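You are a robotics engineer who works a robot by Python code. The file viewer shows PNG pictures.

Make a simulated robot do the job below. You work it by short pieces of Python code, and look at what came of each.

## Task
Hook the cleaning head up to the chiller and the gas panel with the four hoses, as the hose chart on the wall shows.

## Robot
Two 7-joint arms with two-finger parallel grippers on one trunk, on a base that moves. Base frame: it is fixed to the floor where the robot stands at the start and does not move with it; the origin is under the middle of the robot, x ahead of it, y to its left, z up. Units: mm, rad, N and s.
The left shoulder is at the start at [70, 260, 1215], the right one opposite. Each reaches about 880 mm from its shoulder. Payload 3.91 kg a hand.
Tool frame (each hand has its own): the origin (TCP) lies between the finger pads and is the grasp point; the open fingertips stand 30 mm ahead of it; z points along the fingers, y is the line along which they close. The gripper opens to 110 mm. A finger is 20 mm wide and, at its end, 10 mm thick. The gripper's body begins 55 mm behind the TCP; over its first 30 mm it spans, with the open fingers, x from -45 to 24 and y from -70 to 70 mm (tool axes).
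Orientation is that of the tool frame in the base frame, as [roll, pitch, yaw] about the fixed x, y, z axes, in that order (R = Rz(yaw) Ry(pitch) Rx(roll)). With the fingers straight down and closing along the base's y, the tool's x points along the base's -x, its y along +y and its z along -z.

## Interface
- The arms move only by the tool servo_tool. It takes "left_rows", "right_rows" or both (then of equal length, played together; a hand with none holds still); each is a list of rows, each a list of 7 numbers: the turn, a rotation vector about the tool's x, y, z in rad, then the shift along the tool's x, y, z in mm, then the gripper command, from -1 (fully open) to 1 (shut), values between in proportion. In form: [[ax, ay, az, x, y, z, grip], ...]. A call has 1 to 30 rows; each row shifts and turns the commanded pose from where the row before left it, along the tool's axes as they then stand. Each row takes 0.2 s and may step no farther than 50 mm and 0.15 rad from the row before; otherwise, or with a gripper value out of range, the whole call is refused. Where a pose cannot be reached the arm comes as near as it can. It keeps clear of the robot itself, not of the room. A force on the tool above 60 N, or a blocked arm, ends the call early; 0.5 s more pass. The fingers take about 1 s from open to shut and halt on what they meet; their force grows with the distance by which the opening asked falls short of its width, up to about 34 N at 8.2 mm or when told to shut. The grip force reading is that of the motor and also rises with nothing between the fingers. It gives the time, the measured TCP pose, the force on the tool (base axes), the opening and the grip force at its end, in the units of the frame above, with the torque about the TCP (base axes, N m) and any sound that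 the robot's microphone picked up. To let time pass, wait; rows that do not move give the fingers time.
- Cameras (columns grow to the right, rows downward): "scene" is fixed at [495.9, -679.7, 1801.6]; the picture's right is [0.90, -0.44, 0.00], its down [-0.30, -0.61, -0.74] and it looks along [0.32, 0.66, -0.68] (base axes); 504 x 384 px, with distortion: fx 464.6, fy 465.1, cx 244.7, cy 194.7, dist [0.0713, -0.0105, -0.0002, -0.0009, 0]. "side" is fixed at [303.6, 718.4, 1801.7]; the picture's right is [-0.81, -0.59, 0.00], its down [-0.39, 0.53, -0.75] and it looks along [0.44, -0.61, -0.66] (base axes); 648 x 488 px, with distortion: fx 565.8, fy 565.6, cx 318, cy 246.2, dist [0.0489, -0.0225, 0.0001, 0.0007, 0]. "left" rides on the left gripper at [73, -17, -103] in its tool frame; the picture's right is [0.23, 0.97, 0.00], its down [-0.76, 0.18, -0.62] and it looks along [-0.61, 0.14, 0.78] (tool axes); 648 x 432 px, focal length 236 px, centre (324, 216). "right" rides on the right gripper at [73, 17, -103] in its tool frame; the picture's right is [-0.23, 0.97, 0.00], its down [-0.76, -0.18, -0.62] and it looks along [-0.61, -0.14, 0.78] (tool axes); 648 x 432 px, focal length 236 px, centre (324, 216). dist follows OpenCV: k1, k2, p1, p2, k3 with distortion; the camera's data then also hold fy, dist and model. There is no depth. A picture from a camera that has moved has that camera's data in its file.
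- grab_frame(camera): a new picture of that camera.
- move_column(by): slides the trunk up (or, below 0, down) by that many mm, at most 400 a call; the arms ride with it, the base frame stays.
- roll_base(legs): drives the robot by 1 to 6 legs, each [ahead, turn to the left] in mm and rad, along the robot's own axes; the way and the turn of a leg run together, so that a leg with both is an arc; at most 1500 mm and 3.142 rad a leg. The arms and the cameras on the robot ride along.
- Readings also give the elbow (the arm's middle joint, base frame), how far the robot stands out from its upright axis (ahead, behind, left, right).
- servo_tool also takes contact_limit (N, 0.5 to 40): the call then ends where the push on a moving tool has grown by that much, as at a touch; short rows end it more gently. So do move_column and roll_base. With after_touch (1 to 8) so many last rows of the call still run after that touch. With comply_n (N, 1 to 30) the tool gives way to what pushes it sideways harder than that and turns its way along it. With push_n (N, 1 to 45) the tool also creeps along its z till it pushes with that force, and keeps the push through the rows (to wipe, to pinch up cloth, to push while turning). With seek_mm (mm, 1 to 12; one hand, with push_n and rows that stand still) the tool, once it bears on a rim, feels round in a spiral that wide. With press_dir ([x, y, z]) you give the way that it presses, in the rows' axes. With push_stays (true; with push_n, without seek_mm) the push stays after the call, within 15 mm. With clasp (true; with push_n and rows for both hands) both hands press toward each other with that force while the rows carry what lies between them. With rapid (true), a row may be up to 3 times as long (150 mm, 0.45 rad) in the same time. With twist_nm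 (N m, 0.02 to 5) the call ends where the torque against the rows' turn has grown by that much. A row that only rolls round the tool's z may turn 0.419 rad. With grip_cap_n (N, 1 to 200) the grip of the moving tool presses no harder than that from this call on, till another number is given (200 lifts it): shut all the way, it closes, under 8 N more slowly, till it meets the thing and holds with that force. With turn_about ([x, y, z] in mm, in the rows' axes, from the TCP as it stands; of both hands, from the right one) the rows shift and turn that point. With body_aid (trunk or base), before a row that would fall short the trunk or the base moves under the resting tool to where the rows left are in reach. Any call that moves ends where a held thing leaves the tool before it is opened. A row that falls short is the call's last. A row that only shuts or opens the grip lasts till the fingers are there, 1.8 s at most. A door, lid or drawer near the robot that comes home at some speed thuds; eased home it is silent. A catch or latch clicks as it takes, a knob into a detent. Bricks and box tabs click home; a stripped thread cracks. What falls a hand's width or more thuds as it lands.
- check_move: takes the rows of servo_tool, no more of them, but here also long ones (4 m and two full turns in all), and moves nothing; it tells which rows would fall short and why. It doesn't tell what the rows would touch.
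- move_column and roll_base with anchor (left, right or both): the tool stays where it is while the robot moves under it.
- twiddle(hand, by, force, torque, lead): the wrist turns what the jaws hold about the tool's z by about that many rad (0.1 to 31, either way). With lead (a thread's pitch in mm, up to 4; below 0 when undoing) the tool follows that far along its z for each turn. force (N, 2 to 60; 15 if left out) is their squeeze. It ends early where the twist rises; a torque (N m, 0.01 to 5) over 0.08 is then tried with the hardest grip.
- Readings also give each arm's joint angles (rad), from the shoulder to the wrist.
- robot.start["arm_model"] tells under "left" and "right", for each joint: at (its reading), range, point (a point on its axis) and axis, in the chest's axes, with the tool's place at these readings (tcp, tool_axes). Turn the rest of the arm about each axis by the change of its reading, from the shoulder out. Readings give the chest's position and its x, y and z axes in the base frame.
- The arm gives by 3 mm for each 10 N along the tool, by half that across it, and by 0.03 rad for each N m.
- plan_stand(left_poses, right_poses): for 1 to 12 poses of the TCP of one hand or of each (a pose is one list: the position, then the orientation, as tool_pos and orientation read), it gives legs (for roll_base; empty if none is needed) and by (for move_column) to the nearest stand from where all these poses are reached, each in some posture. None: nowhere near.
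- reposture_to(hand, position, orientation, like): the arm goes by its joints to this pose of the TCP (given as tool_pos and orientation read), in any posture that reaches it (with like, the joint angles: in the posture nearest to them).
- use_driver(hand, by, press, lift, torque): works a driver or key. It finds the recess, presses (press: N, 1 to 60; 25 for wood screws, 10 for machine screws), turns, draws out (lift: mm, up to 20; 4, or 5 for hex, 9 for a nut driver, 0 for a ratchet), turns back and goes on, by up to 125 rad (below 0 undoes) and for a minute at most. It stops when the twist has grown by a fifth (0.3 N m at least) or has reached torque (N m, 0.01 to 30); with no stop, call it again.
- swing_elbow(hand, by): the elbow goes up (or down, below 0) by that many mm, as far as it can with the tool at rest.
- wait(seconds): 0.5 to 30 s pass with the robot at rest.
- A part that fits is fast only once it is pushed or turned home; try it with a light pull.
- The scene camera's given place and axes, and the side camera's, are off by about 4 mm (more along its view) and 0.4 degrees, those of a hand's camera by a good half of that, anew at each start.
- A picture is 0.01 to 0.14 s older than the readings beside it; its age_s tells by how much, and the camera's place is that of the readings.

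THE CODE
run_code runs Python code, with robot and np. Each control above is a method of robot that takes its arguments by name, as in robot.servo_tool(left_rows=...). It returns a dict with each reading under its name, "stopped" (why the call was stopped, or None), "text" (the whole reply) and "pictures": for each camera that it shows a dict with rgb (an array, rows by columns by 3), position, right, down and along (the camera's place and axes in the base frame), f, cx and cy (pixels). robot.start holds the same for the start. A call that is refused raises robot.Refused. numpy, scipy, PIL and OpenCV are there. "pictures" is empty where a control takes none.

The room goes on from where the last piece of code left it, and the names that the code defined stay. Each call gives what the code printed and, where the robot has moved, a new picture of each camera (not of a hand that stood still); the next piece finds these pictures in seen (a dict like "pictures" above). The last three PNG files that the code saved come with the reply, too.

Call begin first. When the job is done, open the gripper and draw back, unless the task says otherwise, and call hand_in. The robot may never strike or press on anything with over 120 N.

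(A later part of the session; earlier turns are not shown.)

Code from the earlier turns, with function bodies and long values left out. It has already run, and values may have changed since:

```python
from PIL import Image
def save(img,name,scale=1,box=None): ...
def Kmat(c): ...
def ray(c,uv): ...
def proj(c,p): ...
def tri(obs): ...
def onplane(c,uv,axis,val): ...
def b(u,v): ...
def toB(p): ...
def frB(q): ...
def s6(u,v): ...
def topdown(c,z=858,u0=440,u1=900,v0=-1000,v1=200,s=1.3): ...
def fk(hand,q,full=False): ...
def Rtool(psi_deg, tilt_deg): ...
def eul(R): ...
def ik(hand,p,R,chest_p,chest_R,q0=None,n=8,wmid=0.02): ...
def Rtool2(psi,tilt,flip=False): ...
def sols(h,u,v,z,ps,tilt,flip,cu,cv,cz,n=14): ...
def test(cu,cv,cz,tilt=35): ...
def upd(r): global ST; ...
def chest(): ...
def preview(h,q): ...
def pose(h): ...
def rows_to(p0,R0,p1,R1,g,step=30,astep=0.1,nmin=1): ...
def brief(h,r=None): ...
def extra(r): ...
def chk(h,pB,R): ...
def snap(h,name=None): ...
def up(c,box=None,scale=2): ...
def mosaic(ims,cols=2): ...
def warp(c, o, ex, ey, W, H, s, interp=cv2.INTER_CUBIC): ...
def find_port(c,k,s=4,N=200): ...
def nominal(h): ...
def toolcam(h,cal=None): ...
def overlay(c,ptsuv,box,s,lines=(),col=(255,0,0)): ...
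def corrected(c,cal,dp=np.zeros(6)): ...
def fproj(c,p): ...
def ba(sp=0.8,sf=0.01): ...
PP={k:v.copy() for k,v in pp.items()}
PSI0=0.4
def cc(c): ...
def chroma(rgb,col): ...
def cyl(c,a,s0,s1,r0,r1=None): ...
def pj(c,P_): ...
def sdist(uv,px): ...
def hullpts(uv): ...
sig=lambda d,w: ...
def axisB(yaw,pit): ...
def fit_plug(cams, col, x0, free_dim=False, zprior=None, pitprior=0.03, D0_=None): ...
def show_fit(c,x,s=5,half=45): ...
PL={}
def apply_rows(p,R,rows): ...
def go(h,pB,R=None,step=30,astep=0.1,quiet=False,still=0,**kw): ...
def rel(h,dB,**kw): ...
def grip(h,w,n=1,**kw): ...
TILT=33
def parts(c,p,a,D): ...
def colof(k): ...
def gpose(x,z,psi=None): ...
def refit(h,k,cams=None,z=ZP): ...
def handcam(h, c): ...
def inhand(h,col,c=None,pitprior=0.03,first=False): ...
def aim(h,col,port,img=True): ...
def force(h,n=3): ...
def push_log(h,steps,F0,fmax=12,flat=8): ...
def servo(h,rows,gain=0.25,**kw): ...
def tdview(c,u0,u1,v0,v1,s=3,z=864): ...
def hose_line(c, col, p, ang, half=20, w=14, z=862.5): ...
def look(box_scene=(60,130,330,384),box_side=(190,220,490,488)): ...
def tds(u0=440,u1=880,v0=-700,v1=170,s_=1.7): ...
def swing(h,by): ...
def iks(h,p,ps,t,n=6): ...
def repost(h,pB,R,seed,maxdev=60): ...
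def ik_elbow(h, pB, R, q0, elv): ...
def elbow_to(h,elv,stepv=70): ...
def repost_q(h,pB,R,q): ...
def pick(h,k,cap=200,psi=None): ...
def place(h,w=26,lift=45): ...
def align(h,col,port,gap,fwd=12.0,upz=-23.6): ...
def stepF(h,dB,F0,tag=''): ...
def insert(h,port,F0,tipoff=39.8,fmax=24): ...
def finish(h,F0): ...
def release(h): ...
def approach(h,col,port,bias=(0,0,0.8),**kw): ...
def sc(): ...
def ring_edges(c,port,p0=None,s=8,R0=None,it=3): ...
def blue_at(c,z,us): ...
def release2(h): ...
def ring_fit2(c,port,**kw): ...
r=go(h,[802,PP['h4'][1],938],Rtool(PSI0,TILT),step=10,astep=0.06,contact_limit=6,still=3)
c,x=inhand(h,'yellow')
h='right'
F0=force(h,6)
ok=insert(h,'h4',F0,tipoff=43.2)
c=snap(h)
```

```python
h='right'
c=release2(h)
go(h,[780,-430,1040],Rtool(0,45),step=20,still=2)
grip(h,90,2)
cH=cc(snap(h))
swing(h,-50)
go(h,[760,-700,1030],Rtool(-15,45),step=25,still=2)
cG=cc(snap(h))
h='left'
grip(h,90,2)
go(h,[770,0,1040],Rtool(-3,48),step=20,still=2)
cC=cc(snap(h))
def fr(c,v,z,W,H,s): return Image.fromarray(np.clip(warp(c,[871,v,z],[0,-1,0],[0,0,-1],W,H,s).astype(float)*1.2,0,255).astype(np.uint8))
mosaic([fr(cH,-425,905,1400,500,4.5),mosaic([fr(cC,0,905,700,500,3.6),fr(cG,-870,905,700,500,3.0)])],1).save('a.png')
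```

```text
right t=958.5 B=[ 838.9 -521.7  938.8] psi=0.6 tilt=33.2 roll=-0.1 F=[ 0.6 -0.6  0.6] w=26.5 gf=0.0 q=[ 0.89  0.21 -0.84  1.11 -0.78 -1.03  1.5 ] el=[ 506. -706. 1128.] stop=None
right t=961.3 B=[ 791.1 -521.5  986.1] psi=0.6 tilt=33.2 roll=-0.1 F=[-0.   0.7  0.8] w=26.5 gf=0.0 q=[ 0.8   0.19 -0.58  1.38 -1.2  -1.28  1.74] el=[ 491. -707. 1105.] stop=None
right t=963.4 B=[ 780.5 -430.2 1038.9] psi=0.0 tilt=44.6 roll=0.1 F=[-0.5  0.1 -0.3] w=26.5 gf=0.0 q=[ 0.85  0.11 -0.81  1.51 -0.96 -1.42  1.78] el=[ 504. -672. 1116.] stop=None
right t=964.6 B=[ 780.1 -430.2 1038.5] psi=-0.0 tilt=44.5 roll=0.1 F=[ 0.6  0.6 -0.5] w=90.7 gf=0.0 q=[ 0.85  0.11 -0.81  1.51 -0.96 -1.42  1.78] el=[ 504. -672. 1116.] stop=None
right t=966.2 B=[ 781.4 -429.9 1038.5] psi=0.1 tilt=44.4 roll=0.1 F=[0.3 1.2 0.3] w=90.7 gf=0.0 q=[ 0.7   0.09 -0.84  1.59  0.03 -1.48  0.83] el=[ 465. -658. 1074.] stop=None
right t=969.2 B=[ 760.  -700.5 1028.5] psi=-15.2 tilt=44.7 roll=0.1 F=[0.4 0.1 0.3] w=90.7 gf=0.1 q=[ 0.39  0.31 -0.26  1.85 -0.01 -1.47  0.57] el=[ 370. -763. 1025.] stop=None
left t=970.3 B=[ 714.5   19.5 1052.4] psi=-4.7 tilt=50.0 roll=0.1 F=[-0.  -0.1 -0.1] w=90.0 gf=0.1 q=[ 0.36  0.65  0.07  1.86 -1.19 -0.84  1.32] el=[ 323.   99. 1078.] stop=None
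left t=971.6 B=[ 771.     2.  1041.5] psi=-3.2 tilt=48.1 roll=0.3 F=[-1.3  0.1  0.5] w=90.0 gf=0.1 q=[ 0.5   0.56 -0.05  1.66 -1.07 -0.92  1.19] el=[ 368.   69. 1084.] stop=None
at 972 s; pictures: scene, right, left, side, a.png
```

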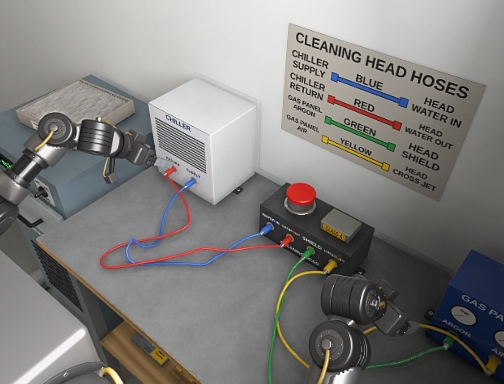

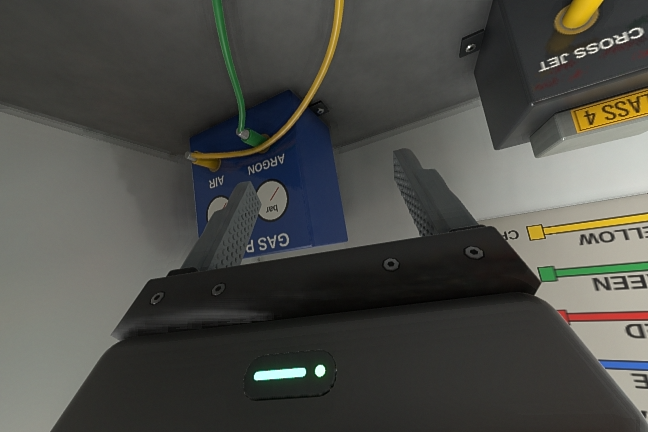

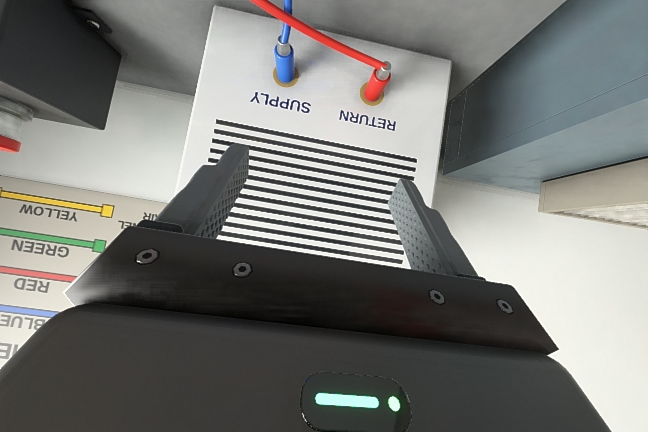

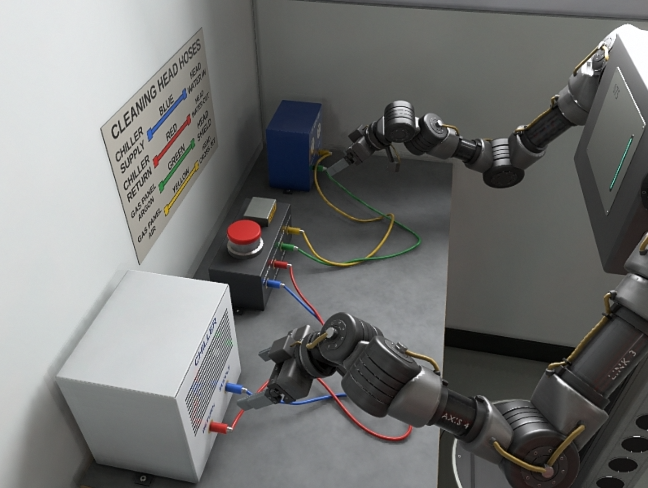

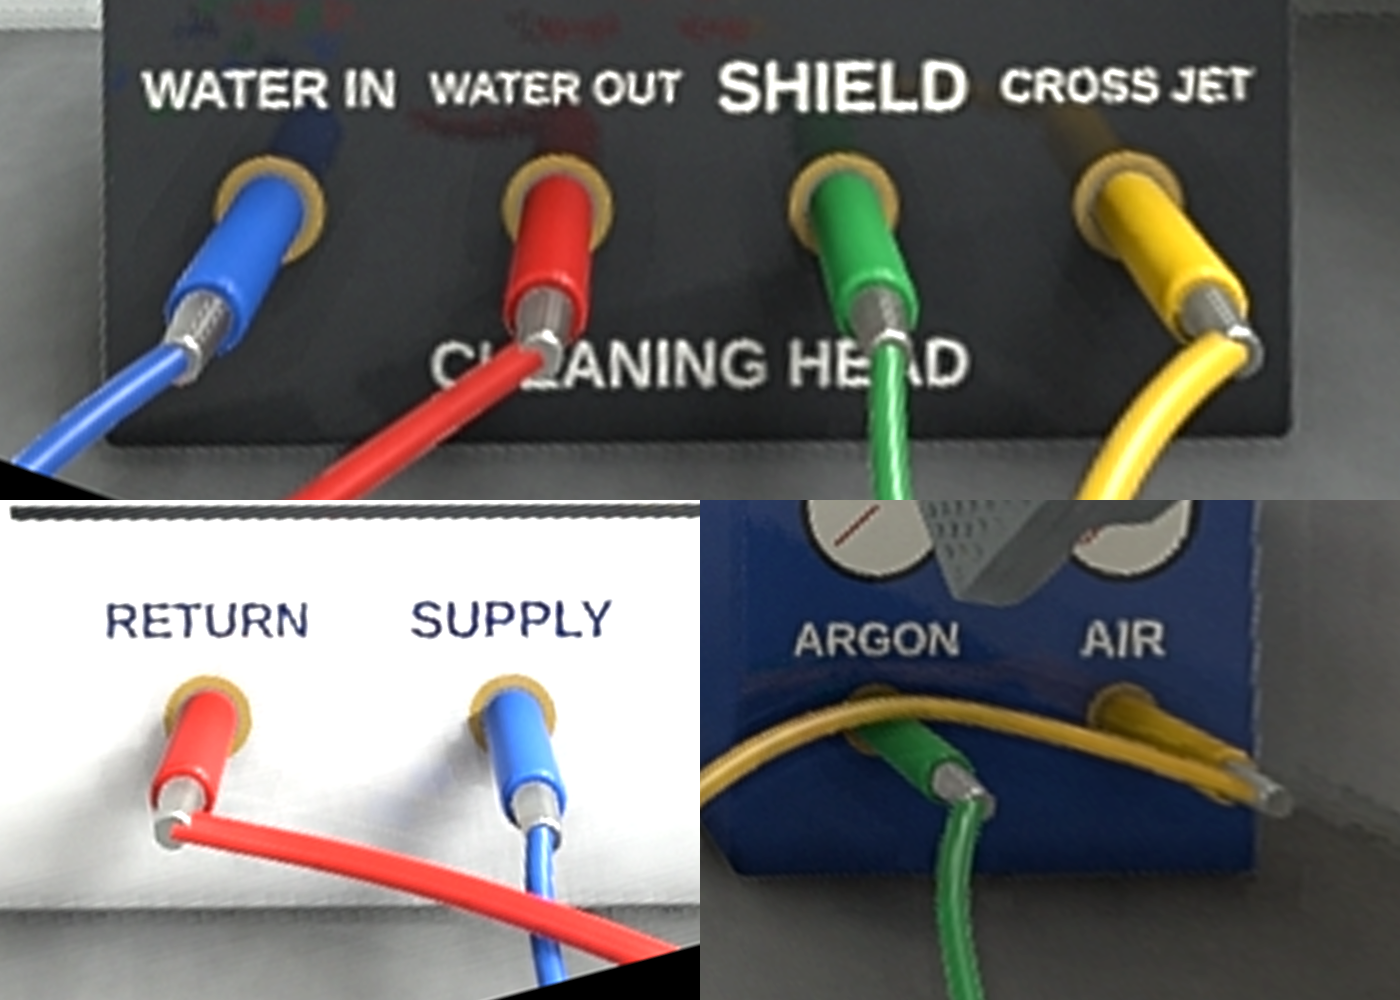

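```python
go('left',[690,-20,1090],Rtool(-5,58),step=20,still=1)
go('right',[690,-690,1085],Rtool(-5,58),step=20,still=1)
grip('left',110,2);grip('right',110,2)
r=robot.wait(seconds=5);print(r['text'][:400])
s=robot.grab_frame(camera='scene')['pictures']['scene'];d_=robot.grab_frame(camera='side')['pictures']['side']
up(s,(60,10,504,384),3).save('a.png');up(d_,(170,80,470,470),3.2).save('b.png')
```

```text
left t=973.2 B=[ 690.9  -19.3 1090.7] psi=-4.9 tilt=58.0 roll=-0.1 F=[-0.7  0.1 -0.3] w=90.0 gf=0.0 q=[ 0.28  0.63  0.1   2.09 -1.14 -0.9   1.39] el=[ 305.   91. 1066.] stop=None
right t=975.0 B=[ 689.9 -689.  1086.2] psi=-4.9 tilt=57.9 roll=-0.2 F=[0.5 0.7 0.1] w=90.7 gf=0.1 q=[ 0.17  0.19 -0.02  2.22 -0.12 -1.38  0.33] el=[ 298. -726.  990.] stop=None
left t=975.7 B=[ 691.2  -19.1 1090.4] psi=-4.9 tilt=58.0 roll=-0.1 F=[-0.5 -0.1 -0.1] w=110.0 gf=0.1 q=[ 0.28  0.63  0.1   2.09 -1.14 -0.9   1.39] el=[ 304.   88. 1064.] stop=None
right t=976.7 B=[ 690.4 -689.9 1086.8] psi=-4.9 tilt=57.9 roll=-0.2 F=[0.3 0.6 0.4] w=109.9 gf=0.0 q=[ 0.17  0.2  -0.03  2.22 -0.12 -1.38  0.33] el=[ 300. -727.  990.] stop=None
t: 981.7
left_tool_pos: [639.3, 263.4, 1090.5]
left_orientation: [-3.139, 1.013, -2.806]
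left_force: [-0.5, 0.8, 0.1]
left_mean force: [-0.12, -0.04, -0.19]
left_torque: [0.0, 0.03, 0.0]
left_width: 110.0
left_grip_force: 0.1
left_joint angles: [0.281, 0.627, 0.096, 2.094, -1.145, -0.899, 1.388]
left_elbow: [241.7, 204.1, 1064.0]
right_tool_pos: [911.2, -349.5, 1086.8]
right_orientation: [-3.136,
at 982 s; pictures: scene, right, left, side, a.png, b.png
```

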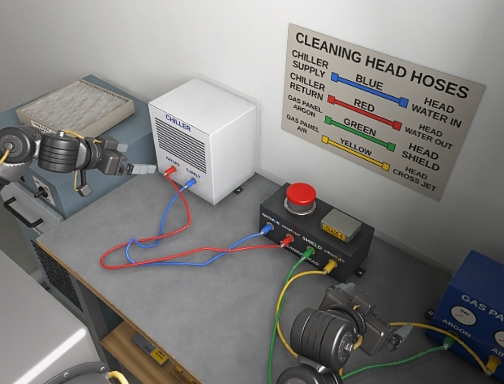

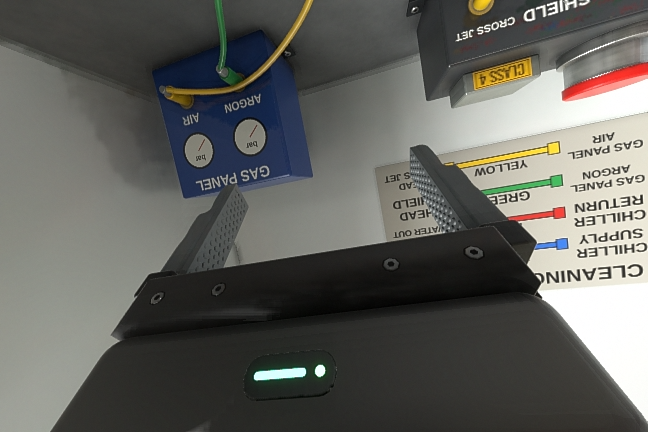

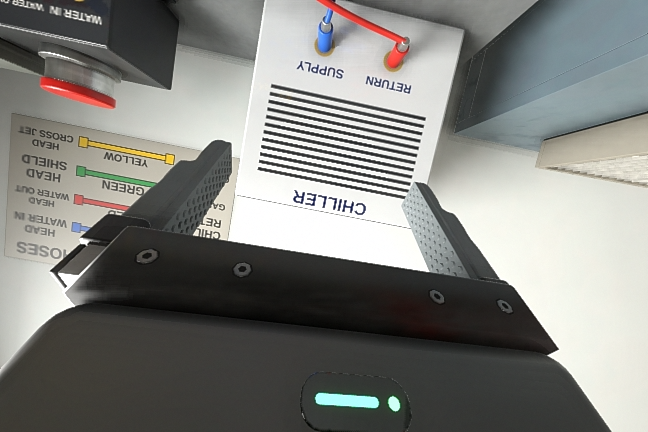

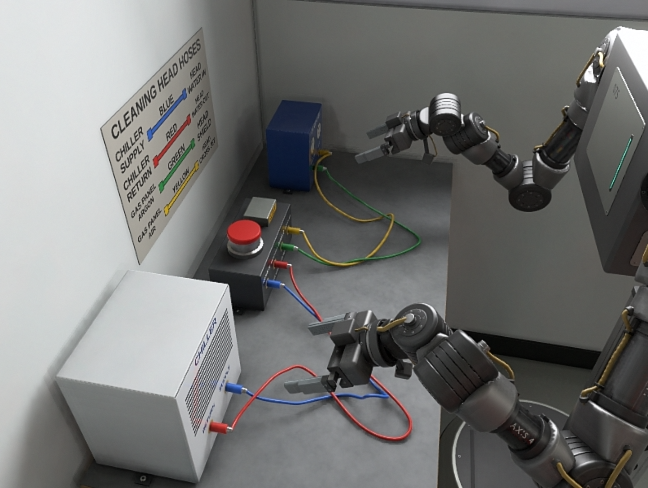

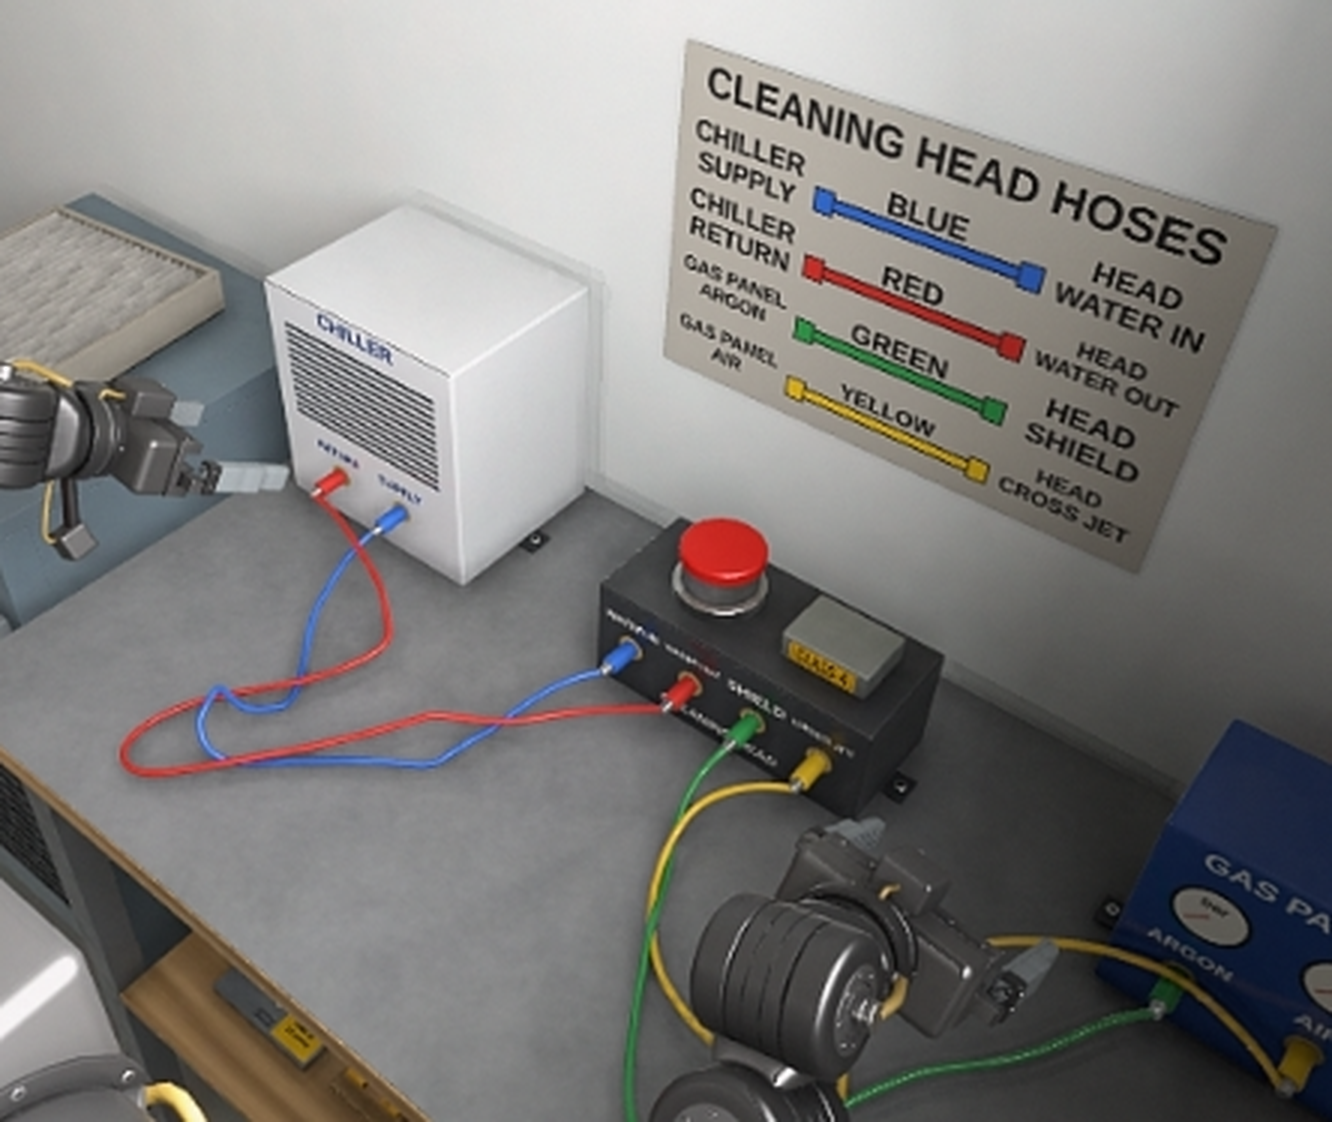

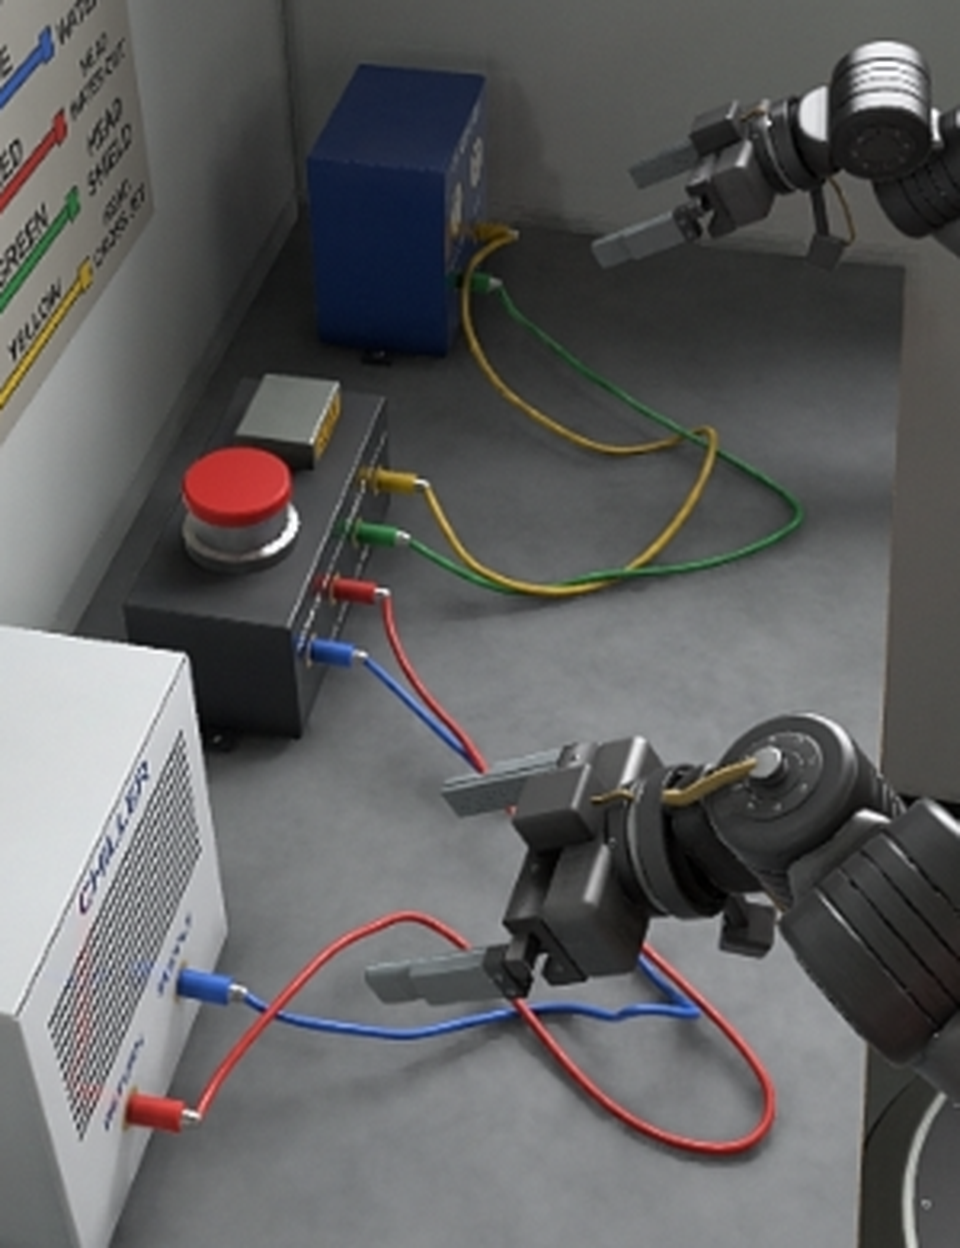

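Request:
hand_in()

```text
Handed in.
```

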